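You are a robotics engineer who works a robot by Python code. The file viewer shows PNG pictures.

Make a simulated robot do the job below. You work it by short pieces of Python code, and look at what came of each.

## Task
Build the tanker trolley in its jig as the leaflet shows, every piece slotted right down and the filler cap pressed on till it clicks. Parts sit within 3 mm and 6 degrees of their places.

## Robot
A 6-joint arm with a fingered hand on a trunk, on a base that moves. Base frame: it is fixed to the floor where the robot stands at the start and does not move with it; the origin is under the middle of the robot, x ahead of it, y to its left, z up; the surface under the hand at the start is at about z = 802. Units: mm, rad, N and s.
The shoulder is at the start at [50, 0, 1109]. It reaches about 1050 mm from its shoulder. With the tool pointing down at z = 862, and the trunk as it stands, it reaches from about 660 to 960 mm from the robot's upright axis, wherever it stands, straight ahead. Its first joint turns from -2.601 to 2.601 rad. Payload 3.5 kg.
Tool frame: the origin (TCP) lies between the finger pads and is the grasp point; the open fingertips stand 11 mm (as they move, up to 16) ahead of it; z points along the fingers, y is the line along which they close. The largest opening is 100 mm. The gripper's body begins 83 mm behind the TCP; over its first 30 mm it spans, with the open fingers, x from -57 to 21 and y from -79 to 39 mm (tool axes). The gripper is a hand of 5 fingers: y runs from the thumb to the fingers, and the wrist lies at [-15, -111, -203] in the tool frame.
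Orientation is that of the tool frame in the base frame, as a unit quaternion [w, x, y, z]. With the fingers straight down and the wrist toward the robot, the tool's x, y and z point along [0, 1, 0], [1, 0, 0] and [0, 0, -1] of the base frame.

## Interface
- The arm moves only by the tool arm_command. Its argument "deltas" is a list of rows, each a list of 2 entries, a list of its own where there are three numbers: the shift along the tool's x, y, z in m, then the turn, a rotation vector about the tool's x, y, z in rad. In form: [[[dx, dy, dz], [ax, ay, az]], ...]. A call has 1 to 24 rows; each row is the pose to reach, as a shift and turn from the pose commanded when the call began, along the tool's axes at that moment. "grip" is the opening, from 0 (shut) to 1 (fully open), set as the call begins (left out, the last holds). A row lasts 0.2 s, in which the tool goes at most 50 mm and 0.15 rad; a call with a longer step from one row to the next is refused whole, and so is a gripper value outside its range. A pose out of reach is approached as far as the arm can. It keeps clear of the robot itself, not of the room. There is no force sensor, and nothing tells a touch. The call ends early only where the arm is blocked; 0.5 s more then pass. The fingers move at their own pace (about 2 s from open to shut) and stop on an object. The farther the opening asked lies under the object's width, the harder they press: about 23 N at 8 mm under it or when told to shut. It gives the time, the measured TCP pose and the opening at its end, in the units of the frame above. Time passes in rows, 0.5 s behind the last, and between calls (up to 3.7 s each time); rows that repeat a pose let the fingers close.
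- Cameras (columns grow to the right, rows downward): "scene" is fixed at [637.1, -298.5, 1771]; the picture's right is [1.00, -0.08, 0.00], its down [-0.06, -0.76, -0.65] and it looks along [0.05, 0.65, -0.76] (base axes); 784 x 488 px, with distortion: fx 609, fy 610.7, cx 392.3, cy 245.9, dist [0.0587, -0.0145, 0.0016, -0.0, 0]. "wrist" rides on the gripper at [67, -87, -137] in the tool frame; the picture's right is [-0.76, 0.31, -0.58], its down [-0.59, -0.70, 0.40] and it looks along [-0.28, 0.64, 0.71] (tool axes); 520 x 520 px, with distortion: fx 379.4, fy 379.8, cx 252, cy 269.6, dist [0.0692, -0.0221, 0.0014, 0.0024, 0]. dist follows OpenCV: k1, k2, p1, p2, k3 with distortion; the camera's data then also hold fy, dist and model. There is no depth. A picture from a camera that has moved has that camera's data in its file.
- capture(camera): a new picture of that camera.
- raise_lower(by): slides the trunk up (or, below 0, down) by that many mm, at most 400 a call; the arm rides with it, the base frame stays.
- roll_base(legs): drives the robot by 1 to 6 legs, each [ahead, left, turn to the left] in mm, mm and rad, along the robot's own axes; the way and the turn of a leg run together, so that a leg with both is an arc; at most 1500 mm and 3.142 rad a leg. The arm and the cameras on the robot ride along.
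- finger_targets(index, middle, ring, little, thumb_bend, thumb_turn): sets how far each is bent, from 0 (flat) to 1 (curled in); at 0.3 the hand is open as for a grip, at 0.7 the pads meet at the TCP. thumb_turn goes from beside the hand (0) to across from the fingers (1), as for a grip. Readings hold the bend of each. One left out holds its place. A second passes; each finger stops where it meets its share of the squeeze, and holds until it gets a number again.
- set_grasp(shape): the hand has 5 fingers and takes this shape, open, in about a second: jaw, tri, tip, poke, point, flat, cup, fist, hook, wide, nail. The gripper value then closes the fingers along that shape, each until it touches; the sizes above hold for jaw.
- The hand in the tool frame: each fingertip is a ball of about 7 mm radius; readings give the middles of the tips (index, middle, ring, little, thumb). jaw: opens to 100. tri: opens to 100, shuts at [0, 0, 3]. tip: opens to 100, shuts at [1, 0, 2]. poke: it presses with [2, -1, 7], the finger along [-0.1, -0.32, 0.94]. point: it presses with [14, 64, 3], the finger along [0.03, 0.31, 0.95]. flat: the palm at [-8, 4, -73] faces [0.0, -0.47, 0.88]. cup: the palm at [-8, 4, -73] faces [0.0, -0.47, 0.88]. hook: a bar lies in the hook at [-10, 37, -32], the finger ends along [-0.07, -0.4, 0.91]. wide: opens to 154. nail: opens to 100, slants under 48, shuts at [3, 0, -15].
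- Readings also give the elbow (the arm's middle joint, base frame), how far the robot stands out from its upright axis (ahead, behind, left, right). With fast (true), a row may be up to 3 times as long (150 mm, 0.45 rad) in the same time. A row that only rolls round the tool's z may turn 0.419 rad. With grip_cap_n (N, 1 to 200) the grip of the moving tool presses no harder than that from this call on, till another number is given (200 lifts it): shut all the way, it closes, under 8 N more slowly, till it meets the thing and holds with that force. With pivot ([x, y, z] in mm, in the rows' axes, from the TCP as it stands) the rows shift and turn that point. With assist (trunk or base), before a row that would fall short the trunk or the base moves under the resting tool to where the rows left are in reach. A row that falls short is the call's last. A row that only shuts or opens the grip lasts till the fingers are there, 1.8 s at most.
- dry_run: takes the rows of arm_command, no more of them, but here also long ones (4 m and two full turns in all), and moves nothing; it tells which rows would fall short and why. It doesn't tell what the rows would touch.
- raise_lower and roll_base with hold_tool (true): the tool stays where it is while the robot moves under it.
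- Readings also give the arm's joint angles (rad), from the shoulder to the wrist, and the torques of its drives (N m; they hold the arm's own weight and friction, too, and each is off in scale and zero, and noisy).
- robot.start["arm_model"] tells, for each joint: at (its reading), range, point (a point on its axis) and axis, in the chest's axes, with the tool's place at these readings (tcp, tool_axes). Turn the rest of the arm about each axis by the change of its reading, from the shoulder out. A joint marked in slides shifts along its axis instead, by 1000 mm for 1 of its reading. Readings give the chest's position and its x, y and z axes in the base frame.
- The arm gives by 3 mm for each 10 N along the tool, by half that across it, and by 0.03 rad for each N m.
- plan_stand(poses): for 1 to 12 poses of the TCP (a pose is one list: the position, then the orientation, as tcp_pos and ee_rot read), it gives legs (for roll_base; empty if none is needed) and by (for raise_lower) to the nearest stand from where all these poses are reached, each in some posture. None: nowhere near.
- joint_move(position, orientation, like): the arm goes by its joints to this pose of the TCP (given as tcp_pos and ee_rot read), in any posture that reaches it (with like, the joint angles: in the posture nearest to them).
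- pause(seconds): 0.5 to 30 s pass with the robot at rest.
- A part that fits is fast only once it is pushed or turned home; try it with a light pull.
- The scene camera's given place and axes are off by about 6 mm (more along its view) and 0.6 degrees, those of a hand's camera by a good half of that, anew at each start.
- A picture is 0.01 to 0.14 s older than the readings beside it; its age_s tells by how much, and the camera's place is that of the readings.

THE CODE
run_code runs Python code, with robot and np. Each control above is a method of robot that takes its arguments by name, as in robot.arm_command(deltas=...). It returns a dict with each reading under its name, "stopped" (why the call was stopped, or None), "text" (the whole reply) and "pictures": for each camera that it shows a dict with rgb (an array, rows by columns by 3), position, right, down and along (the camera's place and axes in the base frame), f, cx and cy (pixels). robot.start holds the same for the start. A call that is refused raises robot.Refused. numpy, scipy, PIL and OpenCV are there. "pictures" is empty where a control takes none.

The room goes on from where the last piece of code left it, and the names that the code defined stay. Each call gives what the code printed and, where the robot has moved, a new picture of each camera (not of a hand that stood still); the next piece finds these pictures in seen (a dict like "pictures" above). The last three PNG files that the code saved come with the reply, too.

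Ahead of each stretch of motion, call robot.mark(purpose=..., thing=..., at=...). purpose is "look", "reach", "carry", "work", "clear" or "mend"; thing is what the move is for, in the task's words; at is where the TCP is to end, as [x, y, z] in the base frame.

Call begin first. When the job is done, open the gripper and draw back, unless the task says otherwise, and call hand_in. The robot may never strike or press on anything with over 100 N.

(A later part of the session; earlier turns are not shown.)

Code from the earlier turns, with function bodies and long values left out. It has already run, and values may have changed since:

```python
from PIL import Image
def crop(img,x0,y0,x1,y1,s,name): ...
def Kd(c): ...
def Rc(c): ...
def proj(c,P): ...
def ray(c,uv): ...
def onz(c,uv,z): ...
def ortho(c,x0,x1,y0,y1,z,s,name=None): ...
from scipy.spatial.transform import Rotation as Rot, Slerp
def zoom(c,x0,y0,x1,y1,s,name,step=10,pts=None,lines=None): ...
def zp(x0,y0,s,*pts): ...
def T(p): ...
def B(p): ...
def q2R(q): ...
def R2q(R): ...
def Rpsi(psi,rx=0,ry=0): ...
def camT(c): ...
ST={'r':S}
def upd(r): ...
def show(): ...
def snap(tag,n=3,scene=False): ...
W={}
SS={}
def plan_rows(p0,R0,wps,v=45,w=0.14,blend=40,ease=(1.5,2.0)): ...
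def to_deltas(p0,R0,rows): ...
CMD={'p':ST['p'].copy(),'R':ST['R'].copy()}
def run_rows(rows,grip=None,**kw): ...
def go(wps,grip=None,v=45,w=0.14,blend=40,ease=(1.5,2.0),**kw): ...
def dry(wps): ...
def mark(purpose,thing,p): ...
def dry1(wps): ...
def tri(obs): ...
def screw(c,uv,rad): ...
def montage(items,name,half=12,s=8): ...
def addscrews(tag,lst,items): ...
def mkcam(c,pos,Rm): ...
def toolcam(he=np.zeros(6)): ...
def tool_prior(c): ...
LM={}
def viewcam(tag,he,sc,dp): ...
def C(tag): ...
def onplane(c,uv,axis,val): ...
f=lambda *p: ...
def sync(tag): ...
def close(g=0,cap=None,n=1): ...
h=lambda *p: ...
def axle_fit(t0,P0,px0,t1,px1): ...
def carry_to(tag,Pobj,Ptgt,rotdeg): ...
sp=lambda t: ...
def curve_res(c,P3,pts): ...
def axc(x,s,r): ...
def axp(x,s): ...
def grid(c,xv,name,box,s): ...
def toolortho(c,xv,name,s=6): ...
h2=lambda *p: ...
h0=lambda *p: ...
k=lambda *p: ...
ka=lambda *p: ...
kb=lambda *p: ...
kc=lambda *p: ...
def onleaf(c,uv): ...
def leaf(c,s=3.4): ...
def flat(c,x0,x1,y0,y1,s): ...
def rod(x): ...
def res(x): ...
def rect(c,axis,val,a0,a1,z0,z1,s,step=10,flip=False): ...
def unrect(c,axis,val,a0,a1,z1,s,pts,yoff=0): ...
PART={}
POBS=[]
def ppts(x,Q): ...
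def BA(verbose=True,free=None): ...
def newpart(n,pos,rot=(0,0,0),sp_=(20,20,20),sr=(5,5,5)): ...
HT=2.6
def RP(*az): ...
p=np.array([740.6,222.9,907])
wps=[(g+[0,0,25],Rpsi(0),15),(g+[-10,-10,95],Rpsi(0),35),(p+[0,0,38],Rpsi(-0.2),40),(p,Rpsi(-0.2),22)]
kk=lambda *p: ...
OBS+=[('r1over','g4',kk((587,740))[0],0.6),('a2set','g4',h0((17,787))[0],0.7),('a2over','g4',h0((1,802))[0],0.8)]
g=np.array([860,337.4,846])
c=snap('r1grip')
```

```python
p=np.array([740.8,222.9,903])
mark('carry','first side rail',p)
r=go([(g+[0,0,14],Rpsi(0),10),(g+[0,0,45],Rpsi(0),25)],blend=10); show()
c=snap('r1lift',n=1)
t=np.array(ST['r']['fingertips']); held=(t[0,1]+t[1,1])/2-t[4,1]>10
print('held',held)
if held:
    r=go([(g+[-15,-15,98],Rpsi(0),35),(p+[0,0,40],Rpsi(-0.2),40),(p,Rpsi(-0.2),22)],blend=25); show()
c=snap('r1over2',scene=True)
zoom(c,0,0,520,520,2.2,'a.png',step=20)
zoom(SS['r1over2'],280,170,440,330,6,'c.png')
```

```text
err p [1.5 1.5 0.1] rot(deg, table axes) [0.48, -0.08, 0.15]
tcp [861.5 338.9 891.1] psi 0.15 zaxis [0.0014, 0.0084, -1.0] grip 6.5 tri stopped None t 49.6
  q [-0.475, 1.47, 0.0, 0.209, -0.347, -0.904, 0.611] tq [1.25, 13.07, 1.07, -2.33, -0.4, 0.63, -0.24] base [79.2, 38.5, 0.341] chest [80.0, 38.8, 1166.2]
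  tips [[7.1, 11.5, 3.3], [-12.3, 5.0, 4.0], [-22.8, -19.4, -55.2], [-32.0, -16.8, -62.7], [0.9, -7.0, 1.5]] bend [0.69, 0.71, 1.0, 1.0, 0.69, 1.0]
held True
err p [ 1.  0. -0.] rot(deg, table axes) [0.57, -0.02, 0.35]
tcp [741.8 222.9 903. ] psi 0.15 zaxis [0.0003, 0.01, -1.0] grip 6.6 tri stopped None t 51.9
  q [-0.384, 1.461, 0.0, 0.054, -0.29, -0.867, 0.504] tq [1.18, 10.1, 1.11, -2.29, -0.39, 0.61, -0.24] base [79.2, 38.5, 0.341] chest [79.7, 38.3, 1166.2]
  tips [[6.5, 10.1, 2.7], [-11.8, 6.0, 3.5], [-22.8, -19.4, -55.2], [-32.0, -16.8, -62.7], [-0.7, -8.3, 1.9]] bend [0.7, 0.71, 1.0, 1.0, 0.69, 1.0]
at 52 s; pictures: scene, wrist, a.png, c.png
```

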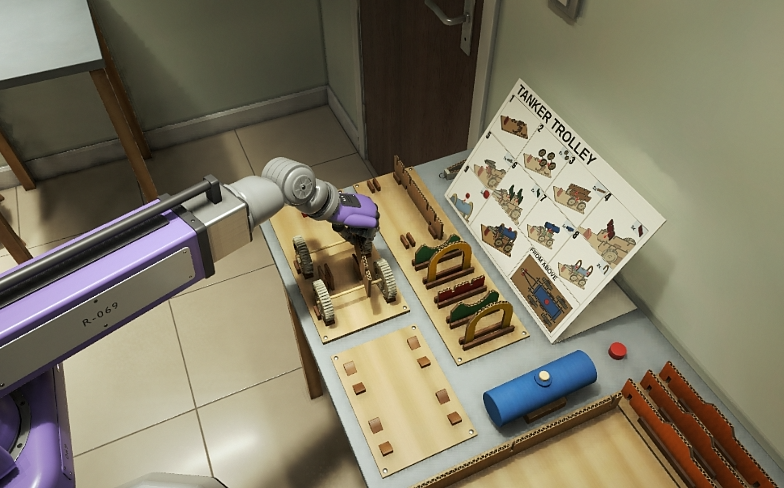

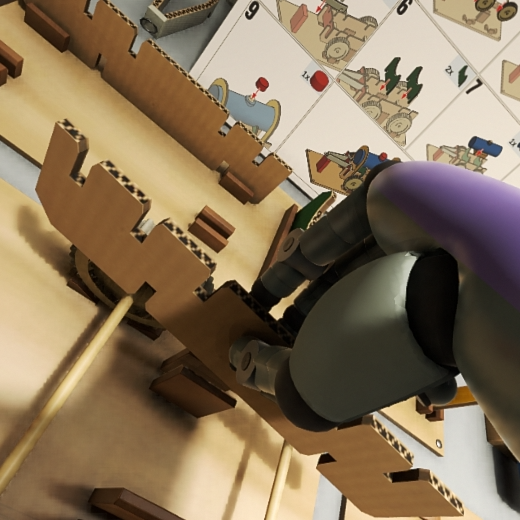

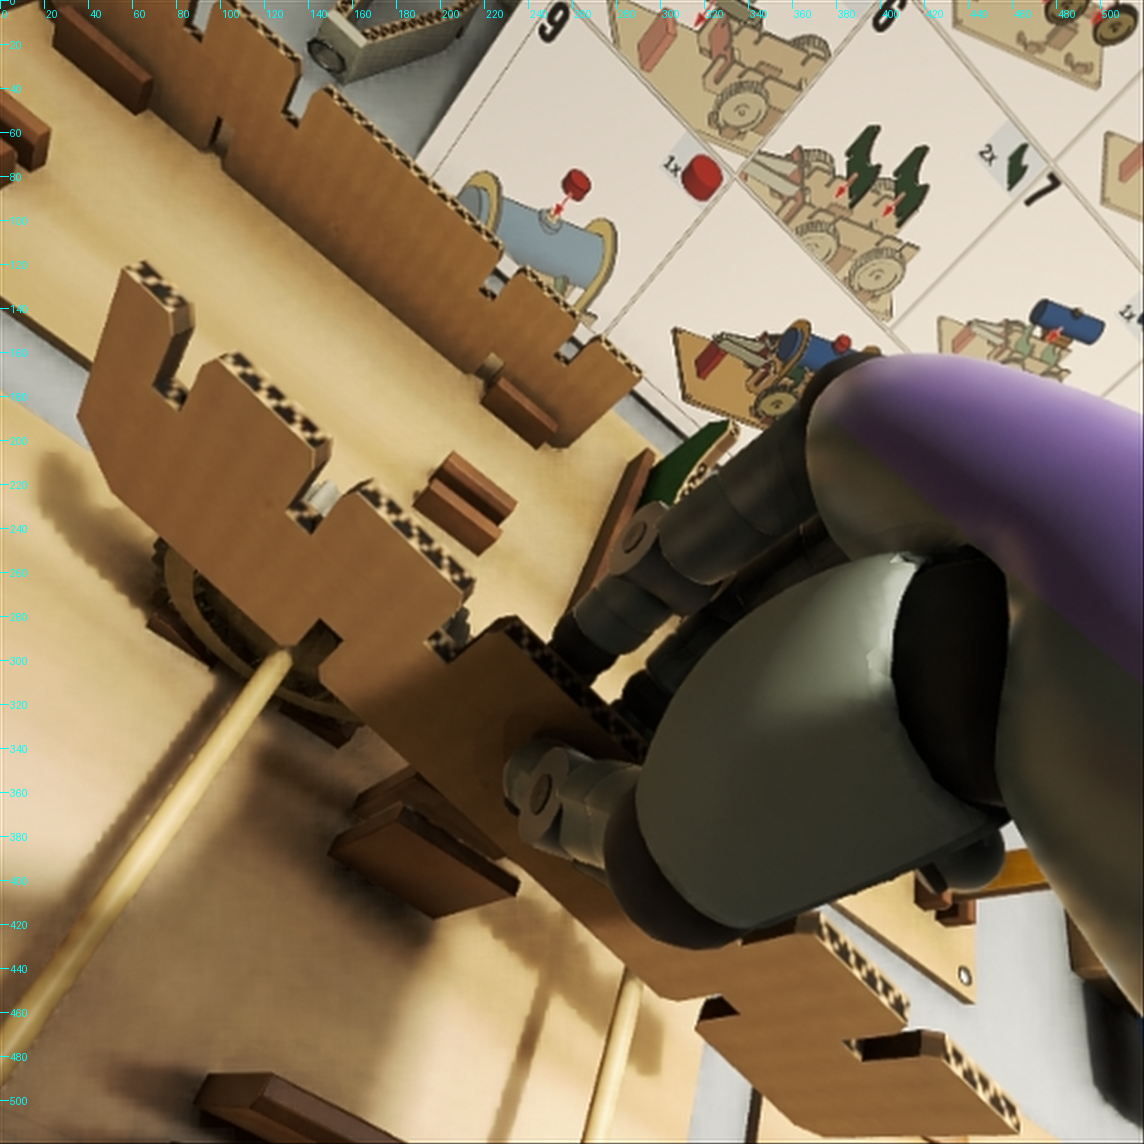

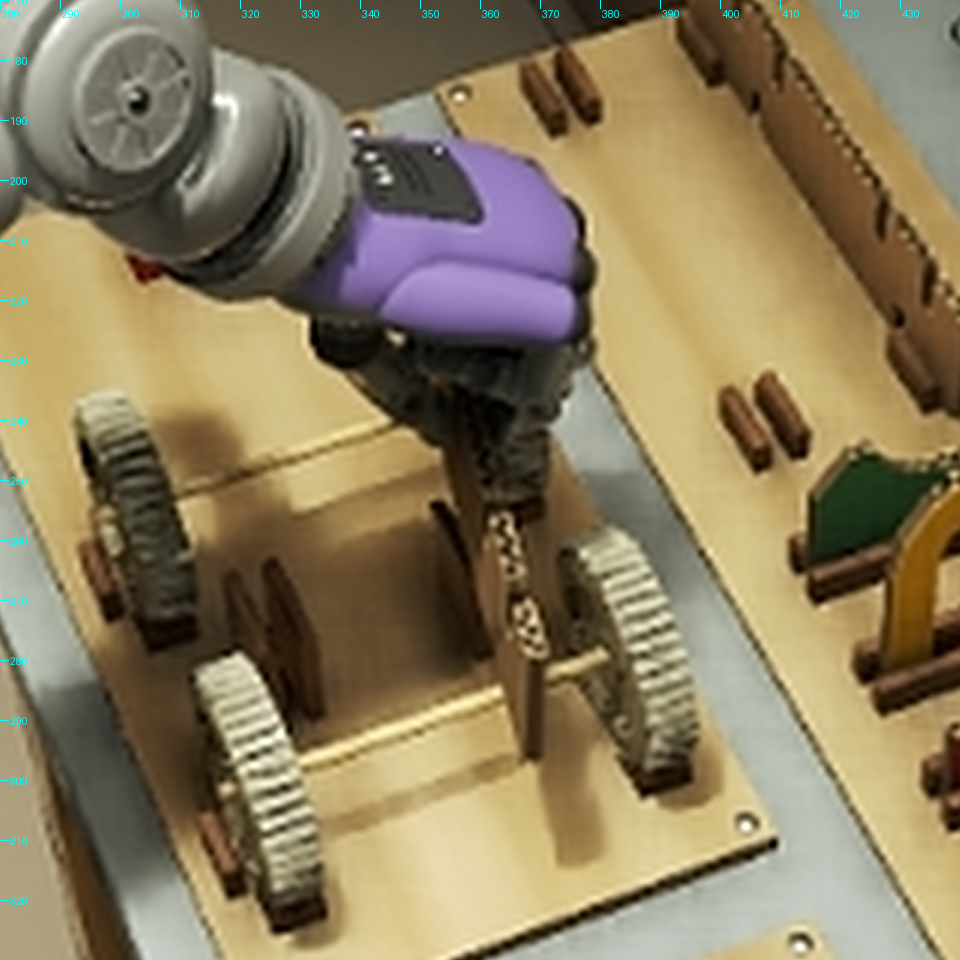

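```python
c=W['r1over2']
zoom(c,20,100,260,340,5,'a.png')
zoom(c,280,380,480,520,6,'b.png')
zoom(c,60,330,260,520,5,'c.png')
```

```text
at 52 s; pictures: a.png, b.png, c.png
```

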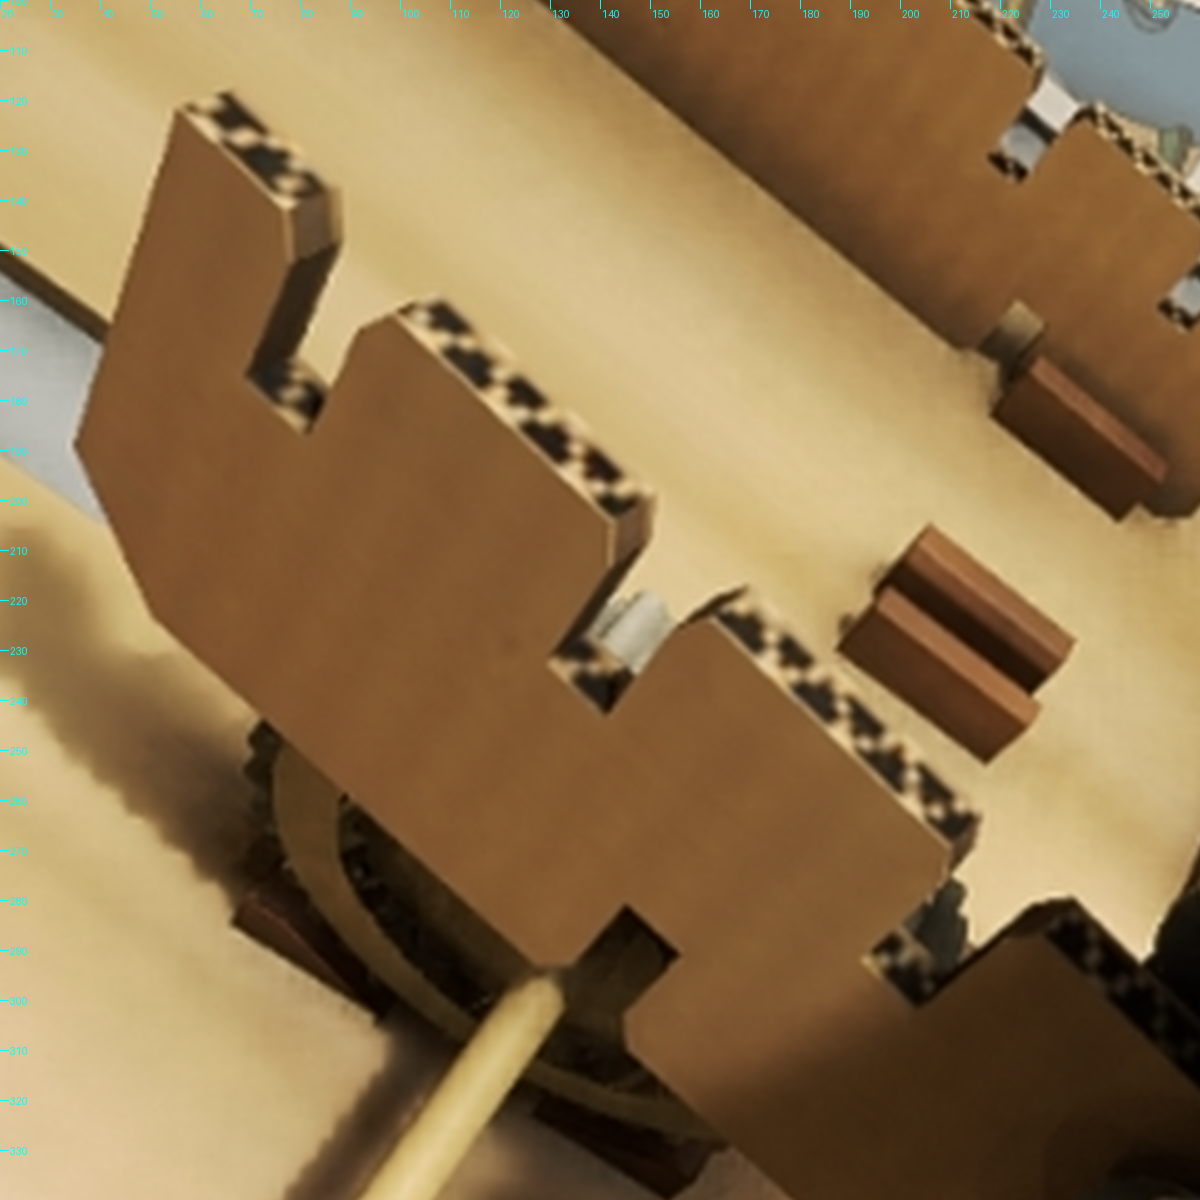

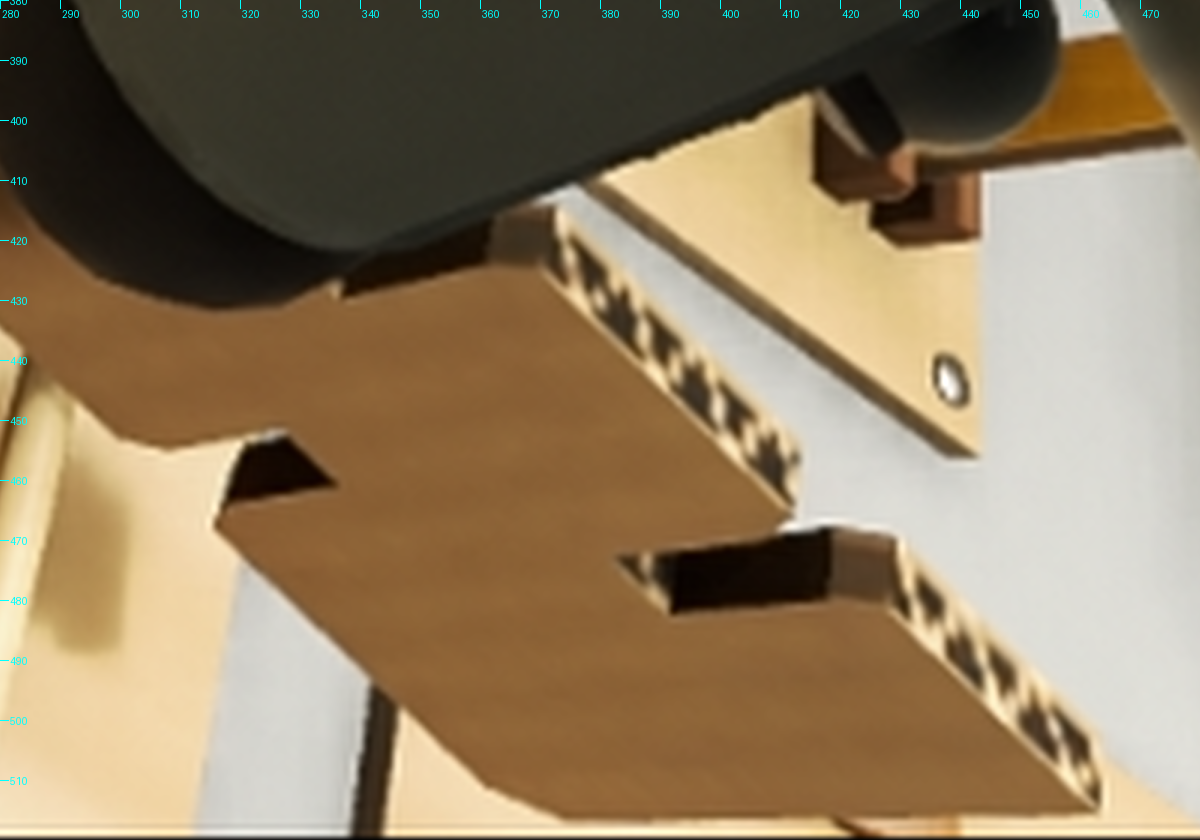

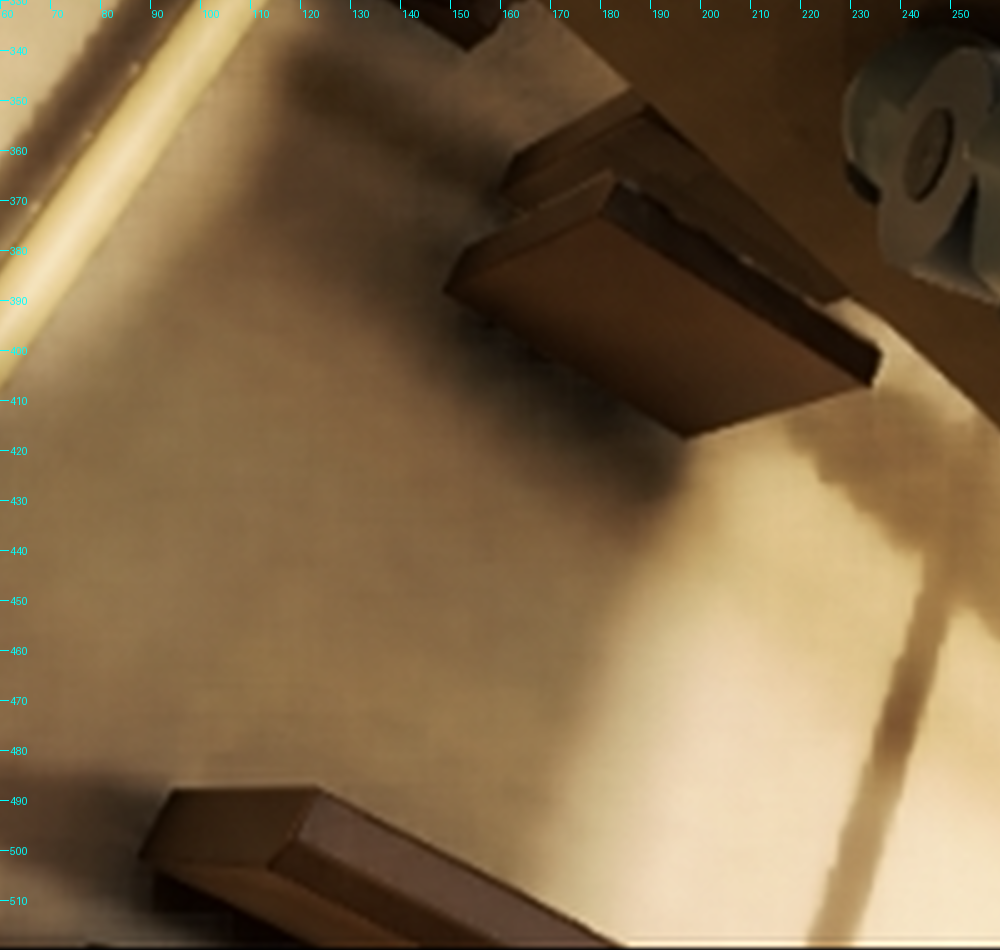

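```python
t='r1over2'
za=lambda *p: zp(20,100,5,*p); zb=lambda *p: zp(280,380,6,*p); zc=lambda *p: zp(60,330,5,*p)
OBS+=[(t,'P3',zb((951,380))[0],0.4),(t,'g3',zc((686,439))[0],0.6),(t,'g4',zc((442,290))[0],0.6),(t,'h1',za((987,765))[0],0.6),(t,'h2',za((836,649))[0],0.6)]
POBS.append((t,'r2rack',RP((-38.75,35),(-45.25,35)),za((987,160),(1019,184)),0.7))
newpart('r1hand',[741,213,863],sr=(10,10,15))
RQ=RP((125,52),(113.25,35),(106.75,35),(81.25,35),(74.75,35),(63.25,17),(56.75,17),(45.25,35),(38.75,35),(-45.25,35),(-56.75,17),(-63.25,17),(-74.75,35),(-81.25,35),(-105,52))
POBS.append((t,'r1hand',RQ,np.r_[za((176,112),(246,378),(308,434),(546,660),(606,716),(627,904),(681,956),(860,960),(918,1009)),zb((341,299),(287,433),(339,484),(613,557),(670,615),(1097,814))],0.5))
BA(free=[t,'r1hand']); print(C(t)['tp'])
def railmodel(x):
    pr=[(-105,52),(-83,52),(-81.25,48),(-81.25,35),(-74.75,35),(-74.75,48),(-73,52),(-47,52),(-45.25,48),(-45.25,35),(-38.75,35),(-38.75,48),(-37,52),(37,52),(38.75,48),(38.75,35),(45.25,35),(45.25,48),(47,52),(73,52),(74.75,48),(74.75,35),(81.25,35),(81.25,48),(83,52),(105,52),(106.75,48),(106.75,35),(113.25,35),(113.25,48),(115,52),(125,52),(125,12),(113,0),(65,0),(63.25,4),(63.25,17),(56.75,17),(56.75,4),(55,0),(-55,0),(-56.75,4),(-56.75,17),(-63.25,17),(-63.25,4),(-65,0),(-100,0),(-105,5),(-105,52)]
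    Q=RP(*pr); return [ppts(x,Q),ppts(x,Q*[-1,1,1])]
x=PART['r1hand']
print(ppts(x,[[HT,95,0],[HT,95,20],[0,0,0],[0,-100,0]]))
zoom(sp(t),330,220,410,320,9,'a.png',lines=[proj(C('scene'),L) for L in railmodel(x)])
zoom(C(t),0,80,520,520,2.2,'b.png',lines=[proj(C(t),L) for L in railmodel(x)[:1]])
```

```text
r1over2 {'g4': [0.4, -0.8]}
r1over2 r2rack [-0.4, -0.2, -0.5, 0.5]
r1over2 r1hand [-0.2, 0.1, -0.2, -0.1, 0.1, 0.5, 0.3, 0.1, 0.0, -0.1, -0.1, 0.3, -0.3, -0.3, 0.6, -0.5, -0.1, 0.0, 0.6, -0.1, -0.8, -0.2, -0.2, 0.2, 0.1, 0.1, 0.4, -0.2, -0.2, 0.3]
cost 8.6
views {'r1over2': [0.1, 0.1, 0.4]}
r1hand [736.1 210.9 866. ] [-1.52, 3.93, -11.21] sd [0.3 0.2 0.4] [0.14, 0.35, 0.11]
[741.1 223.2 903.8]
[[757.  303.5 862.7]
 [758.4 303.9 882.6]
 [736.1 210.9 866. ]
 [716.8 112.8 869.3]]
at 52 s; pictures: a.png, b.png
```

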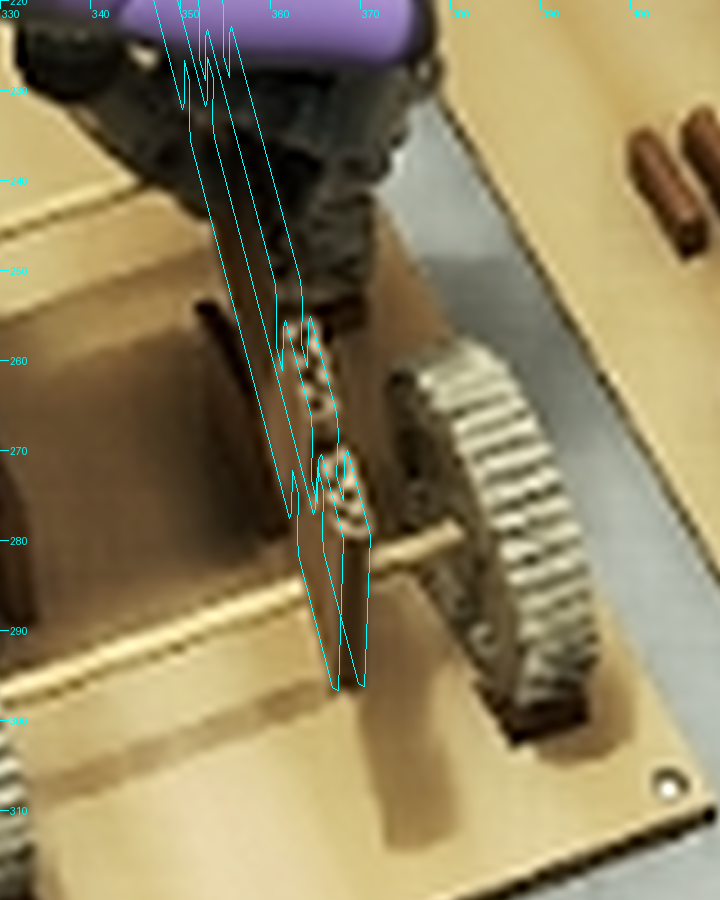

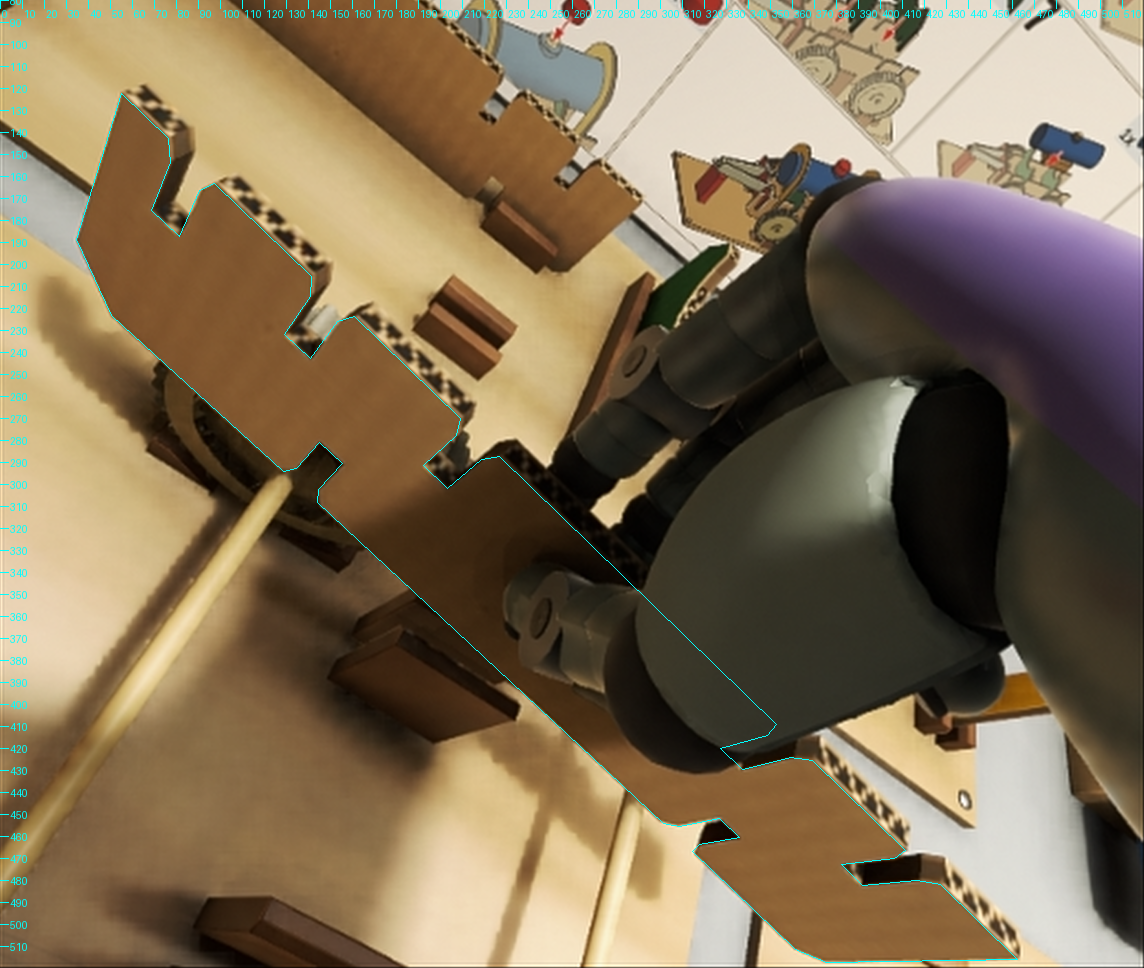

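```python
def align(tag,part,pos,rotdeg=(0,0,0)):
    "tool pose that brings the held part to pos with orientation rotdeg"
    c=C(tag); x=PART[part]; dR=Rot.from_rotvec(np.radians(rotdeg)).as_matrix()@Rot.from_rotvec(x[3:]).as_matrix().T
    return np.array(pos,float)+dR@(c['tp']-x[:3]),dR@c['tR']
def predict(part,tag0,tag1,new):
    a,b=C(tag0),C(tag1); x=PART[part]; dR=b['tR']@a['tR'].T
    newpart(new,b['tp']+dR@(x[:3]-a['tp']),np.degrees(Rot.from_matrix(dR@Rot.from_rotvec(x[3:]).as_matrix()).as_rotvec()),sr=(8,8,12))
sync('r1over2')
p,R=align('r1over2','r1hand',[740.4,212.9,859],(0,0,0.8)); print(p)
mark('carry','first side rail',p)
r=go([(p,R,12)],w=0.08); show()
t='r1al'; c=snap(t,scene=True)
predict('r1hand','r1over2',t,'r1h2')
zoom(C(t),0,80,520,520,2.6,'a.png',step=20,pts=proj(C(t),ppts(PART['r1h2'],RQ)))
```

```text
[740.3 224.7 897.3]
err p [ 0.5 -0.2 -0.4] rot(deg, table axes) [0.1, 0.03, -0.36]
tcp [740.8 224.6 896.9] psi 11.68 zaxis [0.0639, 0.0422, -0.9971] grip 6.5 tri stopped None t 53.2
  q [-0.34, 1.428, 0.0, 0.04, -0.099, -0.716, 0.194] tq [1.03, 9.65, 1.18, -3.34, -0.09, 0.85, -0.26] base [79.2, 38.5, 0.343] chest [79.8, 38.3, 1166.2]
  tips [[7.0, 8.9, 2.5], [-11.8, 6.0, 3.5], [-22.8, -19.4, -55.2], [-32.0, -16.8, -62.7], [-0.7, -8.3, 1.9]] bend [0.7, 0.71, 1.0, 1.0, 0.69, 1.0]
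at 53 s; pictures: scene, wrist, a.png
```

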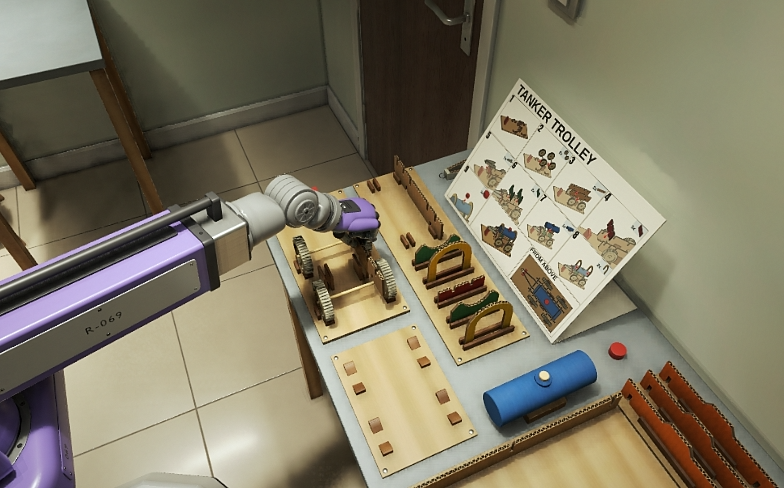

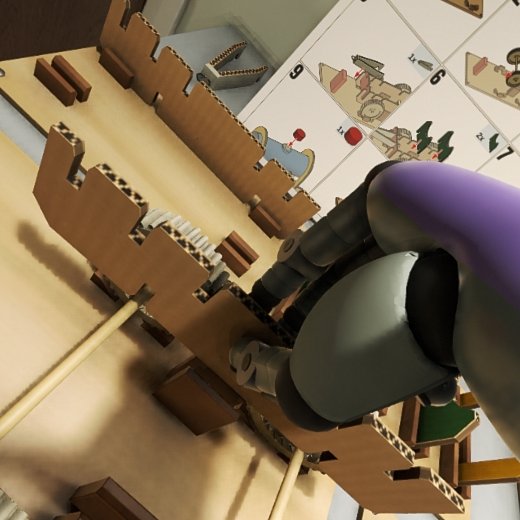

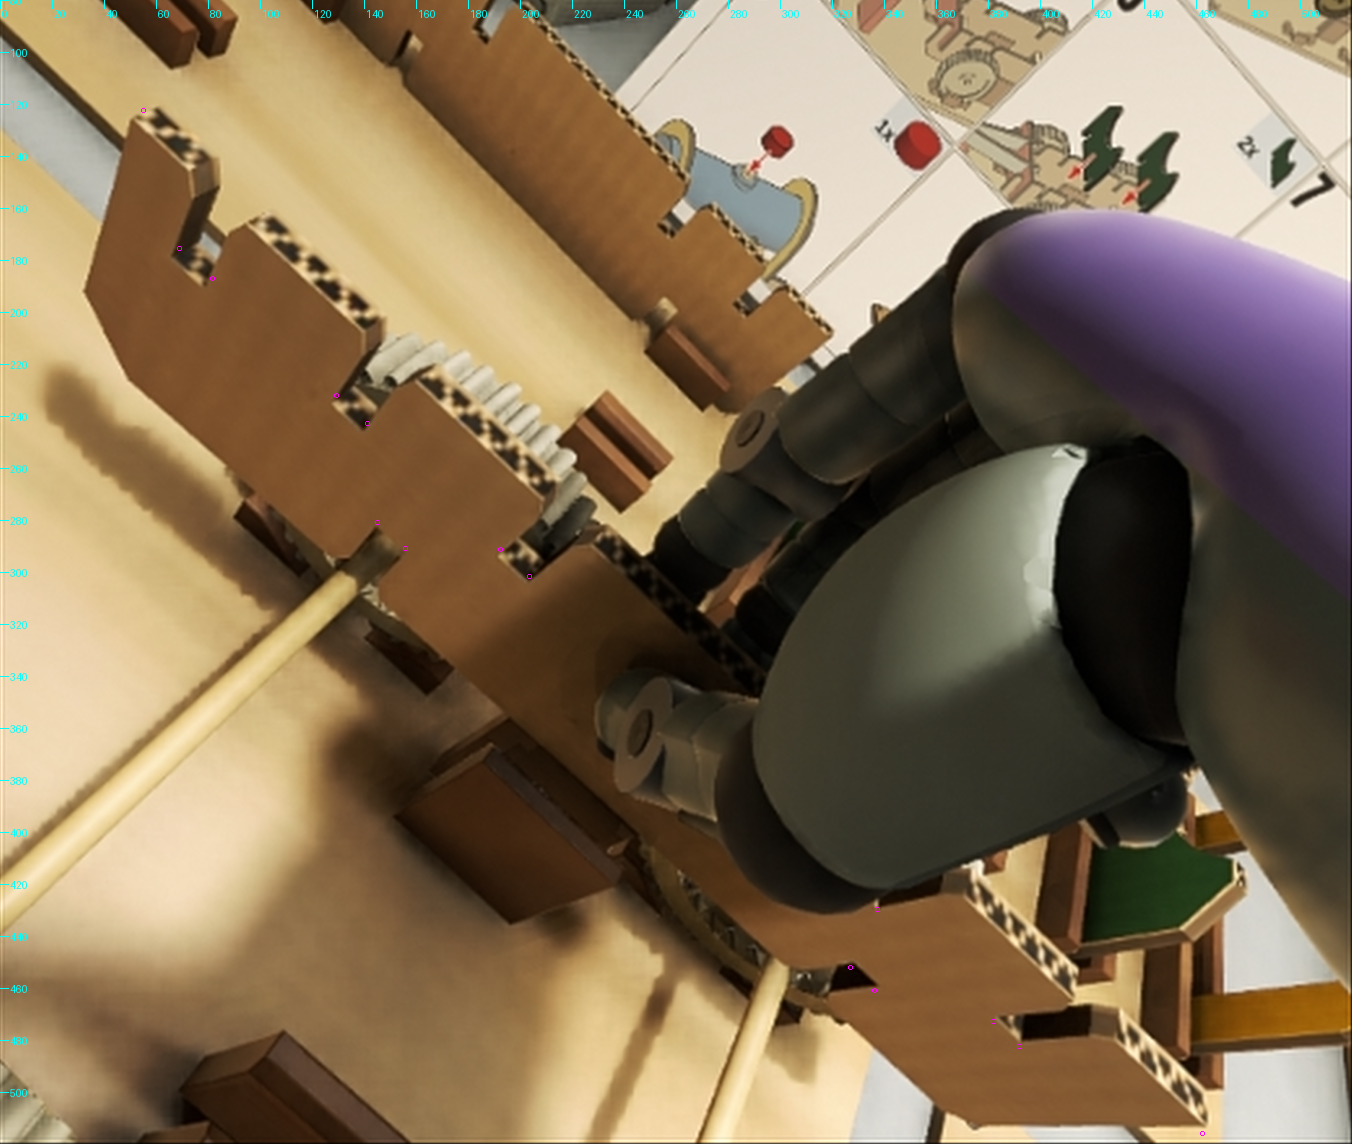

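```python
z26=lambda *p: zp(0,80,2.6,*p)
OBS+=[(t,'g3',z26((511,924))[0],0.6),(t,'g4',z26((394,817))[0],0.6),(t,'h1',z26((622,511))[0],0.6),(t,'h2',z26((557,443))[0],0.6)]
POBS.append((t,'r2rack',RP((-38.75,35),(-45.25,35),(-105,52)),z26((657,224),(673,239),(829,338)),0.8))
POBS.append((t,'r1h2',RQ,z26((131,119),(170,256),(205,286),(331,402),(363,430),(377,527),(404,552),(497,555),(528,583),(877,905),(852,961),(879,986),(996,1015),(1022,1040),(1208,1126)),0.5))
BA(free=[t,'r1h2']); c=C(t); print(c['tp'])
print('rod1',onz(c,z26((0,912),(340,592)),849.5),'rod2',onz(c,z26((775,968),(712,1140)),849.5))
print('guide tops',onz(c,z26((487,763),(615,883)),852.5))
```

```text
r1al {'g4': [0.6, -1.5], 'h2': [-1.5, 0.5]}
r1al r2rack [0.2, 0.0, -0.7, -0.2, 0.1, 0.5]
r1al r1h2 [-0.3, 0.2, 0.4, 0.1, -0.1, 0.3, 0.2, -0.1, -0.2, -0.0, -0.5, -0.0, -0.1, 0.0, 0.5, -0.4, -0.3, -1.0, 0.9, 0.5, 0.6, 0.5, -0.5, -0.5, 0.3, 0.4, 0.1, -0.1, -1.0, -0.1]
cost 18.1
views {'r1al': [-0.1, -0.6, -0.7]}
r1h2 [741.9 212.3 857.8] [-0.28, -0.94, 1.32] sd [0.4 0.2 0.5] [0.16, 0.36, 0.13]
[741.3 224.5 896.2]
rod1 [[667.9 272.6 849.5]
 [738.4 272.6 849.5]] rod2 [[743.8 154.5 849.5]
 [709.4 154.7 849.5]]
guide tops [[731.3 230.1 852.5]
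 [731.2 195.7 852.5]]
at 53 s; pictures: none, as the robot has not moved
```

```python
sync(t)
p1,R=align(t,'r1h2',[740.3,213.3,854],(0,0,-0.2)); p2=p1+[0,0,-19.5]; print(p1,p2)
mark('carry','first side rail',p2)
rows=[(p1*0.6+CMD['p']*0.4,R),(p1,R)]+[(p1+(p2-p1)*k,R) for k in (0.12,0.3,0.55,0.8,0.95,1)]
r=run_rows(rows); show()
t='r1in'; c=snap(t,scene=True)
predict('r1h2','r1al',t,'r1h3')
zoom(C(t),0,80,520,520,2.6,'a.png',step=20,pts=proj(C(t),ppts(PART['r1h3'],RQ)))
zoom(SS[t],330,220,410,320,9,'b.png')
```

```text
[740.6 225.3 892.4] [740.6 225.3 872.9]
err p [-0.1  1.6  1.2] rot(deg, table axes) [-0.03, -0.28, 0.33]
tcp [740.5 226.9 874.1] psi 10.50 zaxis [0.0518, 0.044, -0.9977] grip 6.4 tri stopped None t 55.1
  q [-0.346, 1.388, 0.0, 0.044, -0.12, -0.689, 0.236] tq [1.13, 9.62, 1.08, -3.32, -0.2, 0.88, -0.27] base [79.2, 38.5, 0.341] chest [79.7, 38.3, 1166.2]
  tips [[7.0, 8.9, 2.5], [-11.8, 6.0, 3.5], [-22.8, -19.4, -55.2], [-32.0, -16.8, -62.7], [-2.0, -8.5, 1.9]] bend [0.7, 0.71, 1.0, 1.0, 0.69, 1.0]
at 55 s; pictures: scene, wrist, a.png, b.png
```

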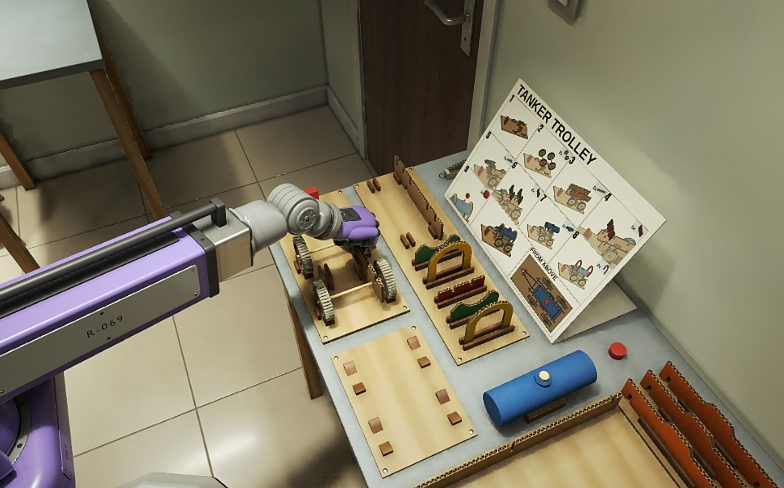

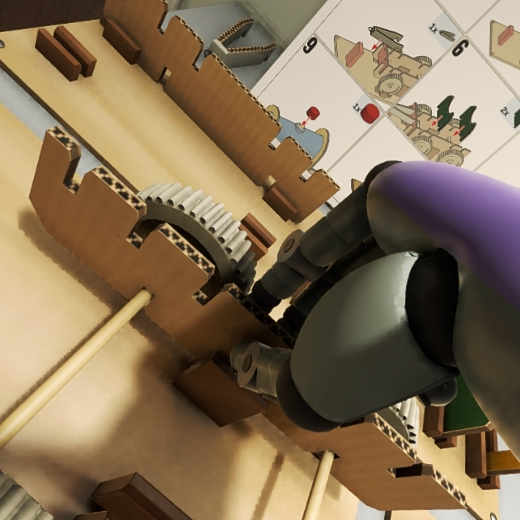

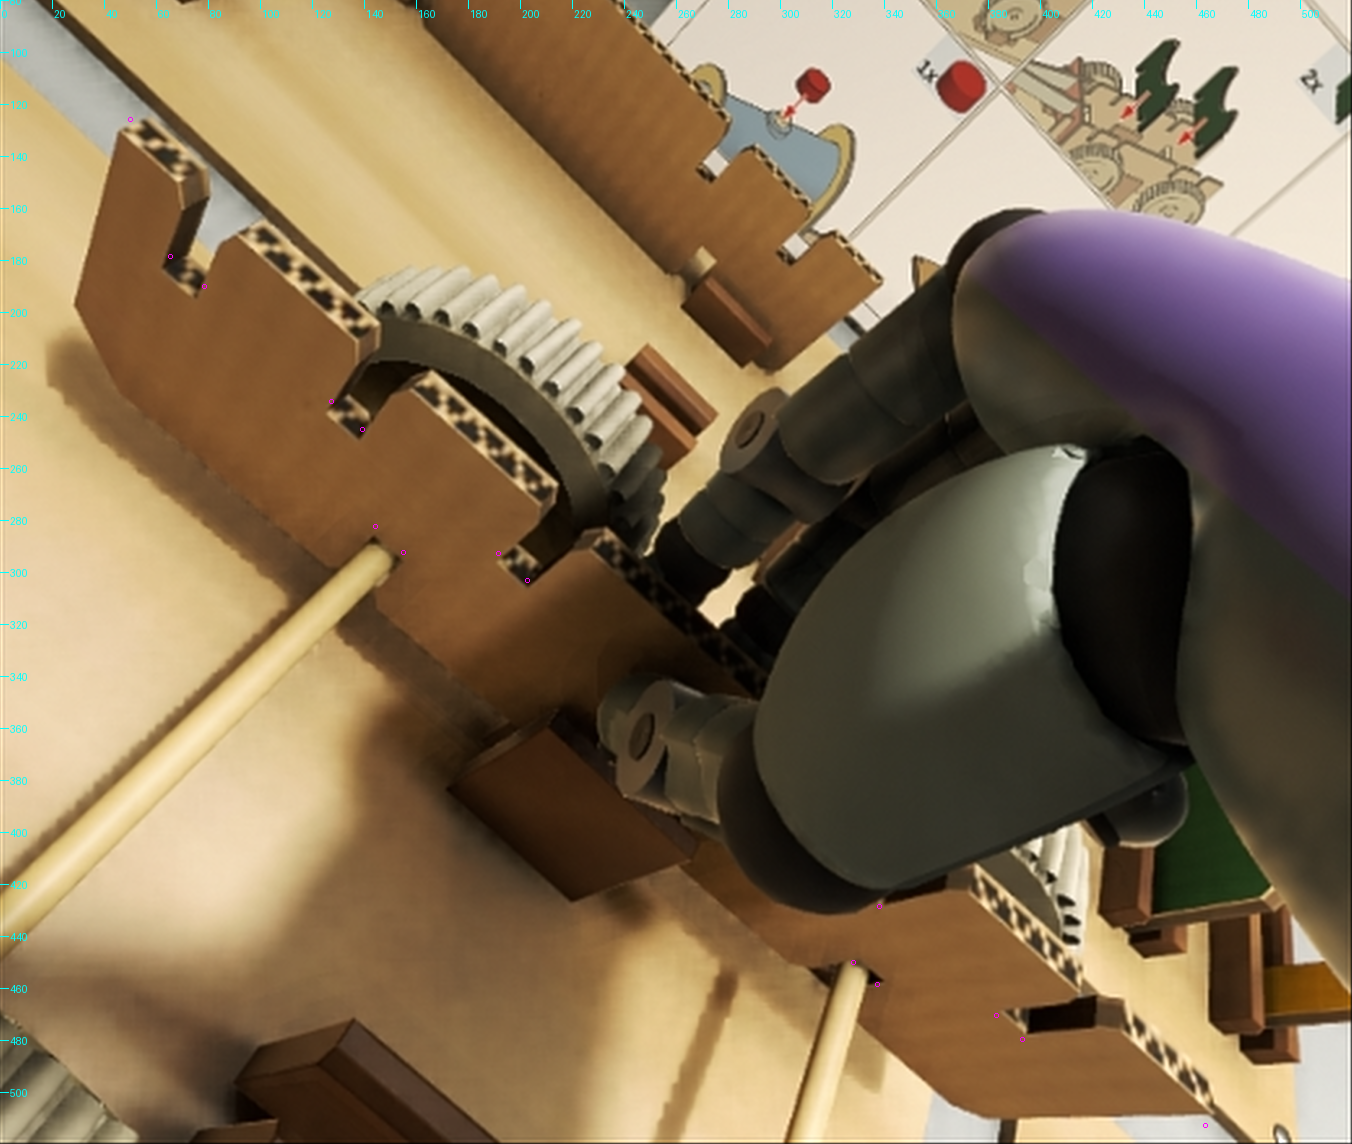

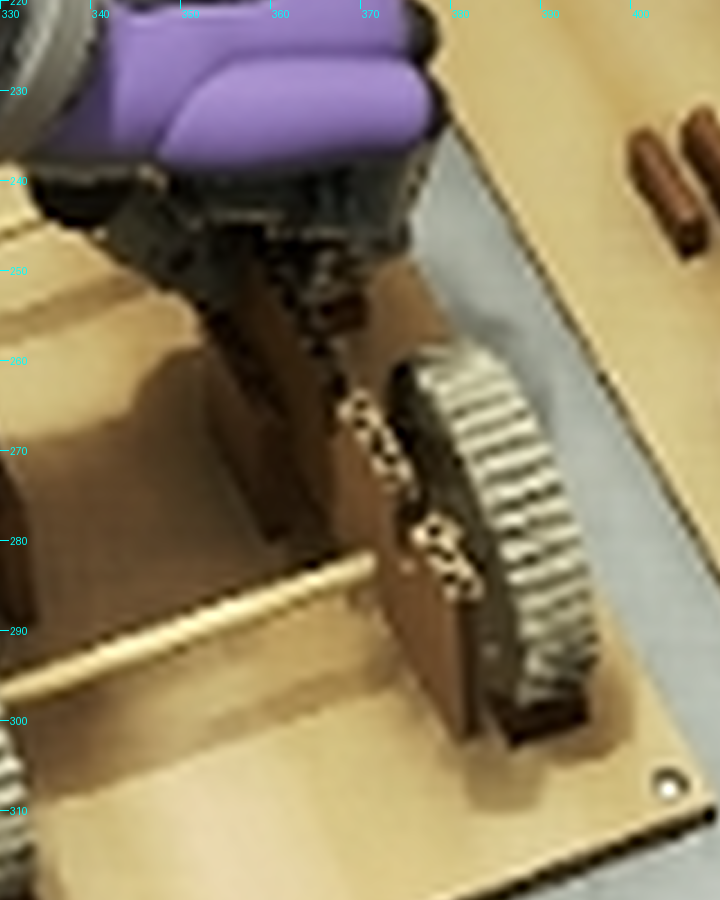

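```python
OBS+=[(t,'g3',z26((571,902))[0],0.6),(t,'g4',z26((446,788))[0],0.6)]
POBS.append((t,'r2rack',RP((-38.75,35),(-45.25,35),(-105,52)),z26((696,167),(712,183),(878,286)),0.8))
POBS.append((t,'r1h3',RQ[[0,1,2,3,4,5,7,8,9,11,12,13,14]],z26((119,130),(161,266),(197,297),(326,410),(358,438),(375,535),(496,561),(527,588),(882,902),(884,982),(1002,1010),(1028,1035),(1212,1114)),0.5))
BA(free=[t,'r1h3']); c=C(t); print(c['tp'])
print('rod1',onz(c,z26((0,932),(378,556)),849.5),'rod2',onz(c,z26((850,978),(800,1140)),849.5))
zoom(c,120,265,180,325,12,'a.png'); zoom(c,295,425,355,485,12,'b.png')
```

```text
r1in r2rack [-0.4, 0.3, -0.9, 0.0, 0.3, 0.4]
r1in r1h3 [-0.1, 0.1, 0.3, 0.3, -0.3, -0.0, 0.2, 0.1, 0.1, 0.1, -0.9, 0.0, 0.4, -0.4, -0.2, -0.8, 0.7, 0.7, -0.3, -0.1, 0.1, 0.1, 0.0, -0.6, -0.3, 0.3]
cost 10.0
views {'r1in': [0.3, -0.7, -0.1]}
r1h3 [740.3 212.8 835.6] [-0.51, 0.23, 1.19] sd [0.4 0.2 0.5] [0.16, 0.42, 0.13]
[740.7 225.5 874. ]
rod1 [[662.7 272.8 849.5]
 [735.7 273.  849.5]] rod2 [[737.1 154.1 849.5]
 [707.6 155.  849.5]]
at 55 s; pictures: a.png, b.png
```

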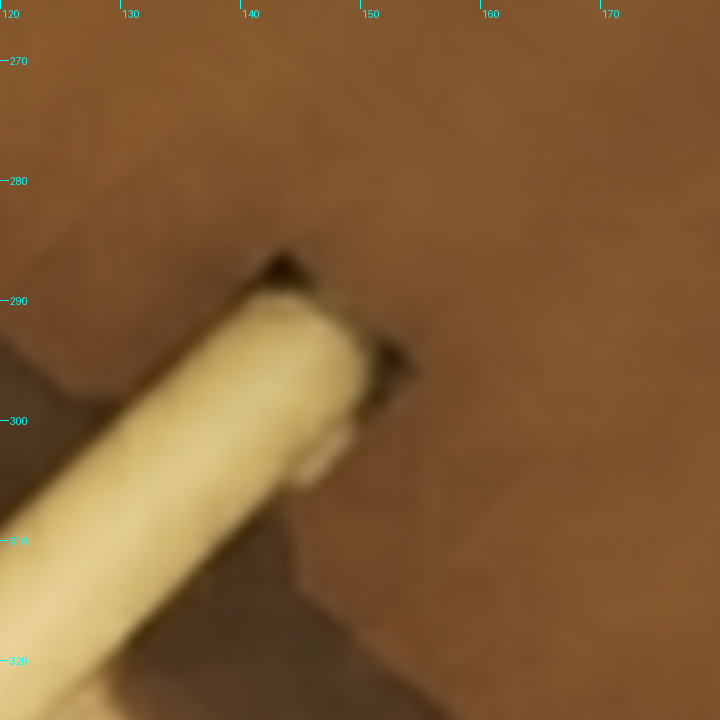

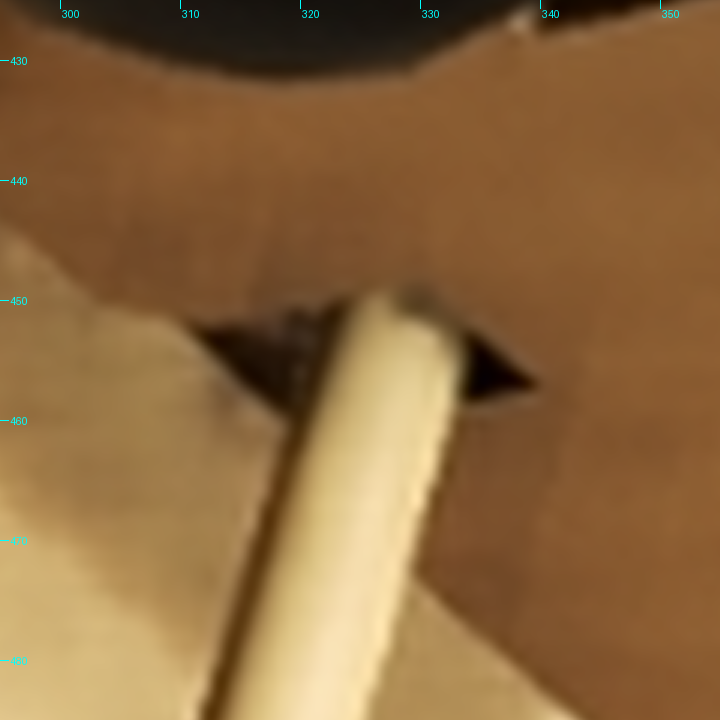

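```python
sync(t)
p,R=align(t,'r1h3',[740.3,213.1,834.3],(0,0,-0.3))
mark('work','first side rail',p)
r=run_rows([(p,R)]); show()
c=snap('r1in2',n=1)
mark('clear','first side rail',p+[0,0,40])
r=close(0.27); show()
c=snap('r1rel',scene=True)
predict('r1h3','r1in','r1in2','r1j')
zoom(C('r1rel'),0,80,520,520,2.6,'a.png',step=20,pts=proj(C('r1rel'),ppts(PART['r1j'],RQ)))
```

```text
err p [-0.1  0.2  0.9] rot(deg, table axes) [-0.05, 0.08, 0.06]
tcp [740.8 225.7 873.7] psi 9.05 zaxis [0.0556, 0.0487, -0.9973] grip 6.4 tri stopped None t 55.8
  q [-0.349, 1.384, 0.0, 0.044, -0.147, -0.684, 0.284] tq [1.17, 9.53, 0.97, -3.46, -0.22, 0.86, -0.29] base [79.2, 38.5, 0.341] chest [79.7, 38.3, 1166.2]
  tips [[7.0, 8.9, 2.5], [-11.8, 6.0, 3.5], [-22.8, -19.4, -55.2], [-32.0, -16.8, -62.7], [-2.0, -8.5, 1.9]] bend [0.7, 0.71, 1.0, 1.0, 0.69, 1.0]
err p [0.1 1.2 0.9] rot(deg, table axes) [-0.05, 0.08, 0.06]
tcp [741.  226.7 873.7] psi 9.05 zaxis [0.0556, 0.0487, -0.9973] grip 31.9 tri stopped None t 58.3
  q [-0.347, 1.384, 0.0, 0.044, -0.145, -0.682, 0.281] tq [1.32, 9.59, 1.18, -3.43, -0.29, 0.82, -0.23] base [79.2, 38.5, 0.341] chest [79.7, 38.3, 1166.2]
  tips [[8.8, 26.3, 5.1], [-9.3, 19.7, 4.0], [-24.1, -17.0, -40.7], [-34.4, -16.5, -48.7], [0.0, -22.2, 2.7]] bend [0.54, 0.6, 0.94, 0.96, 0.58, 1.0]
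at 58 s; pictures: scene, wrist, a.png
```

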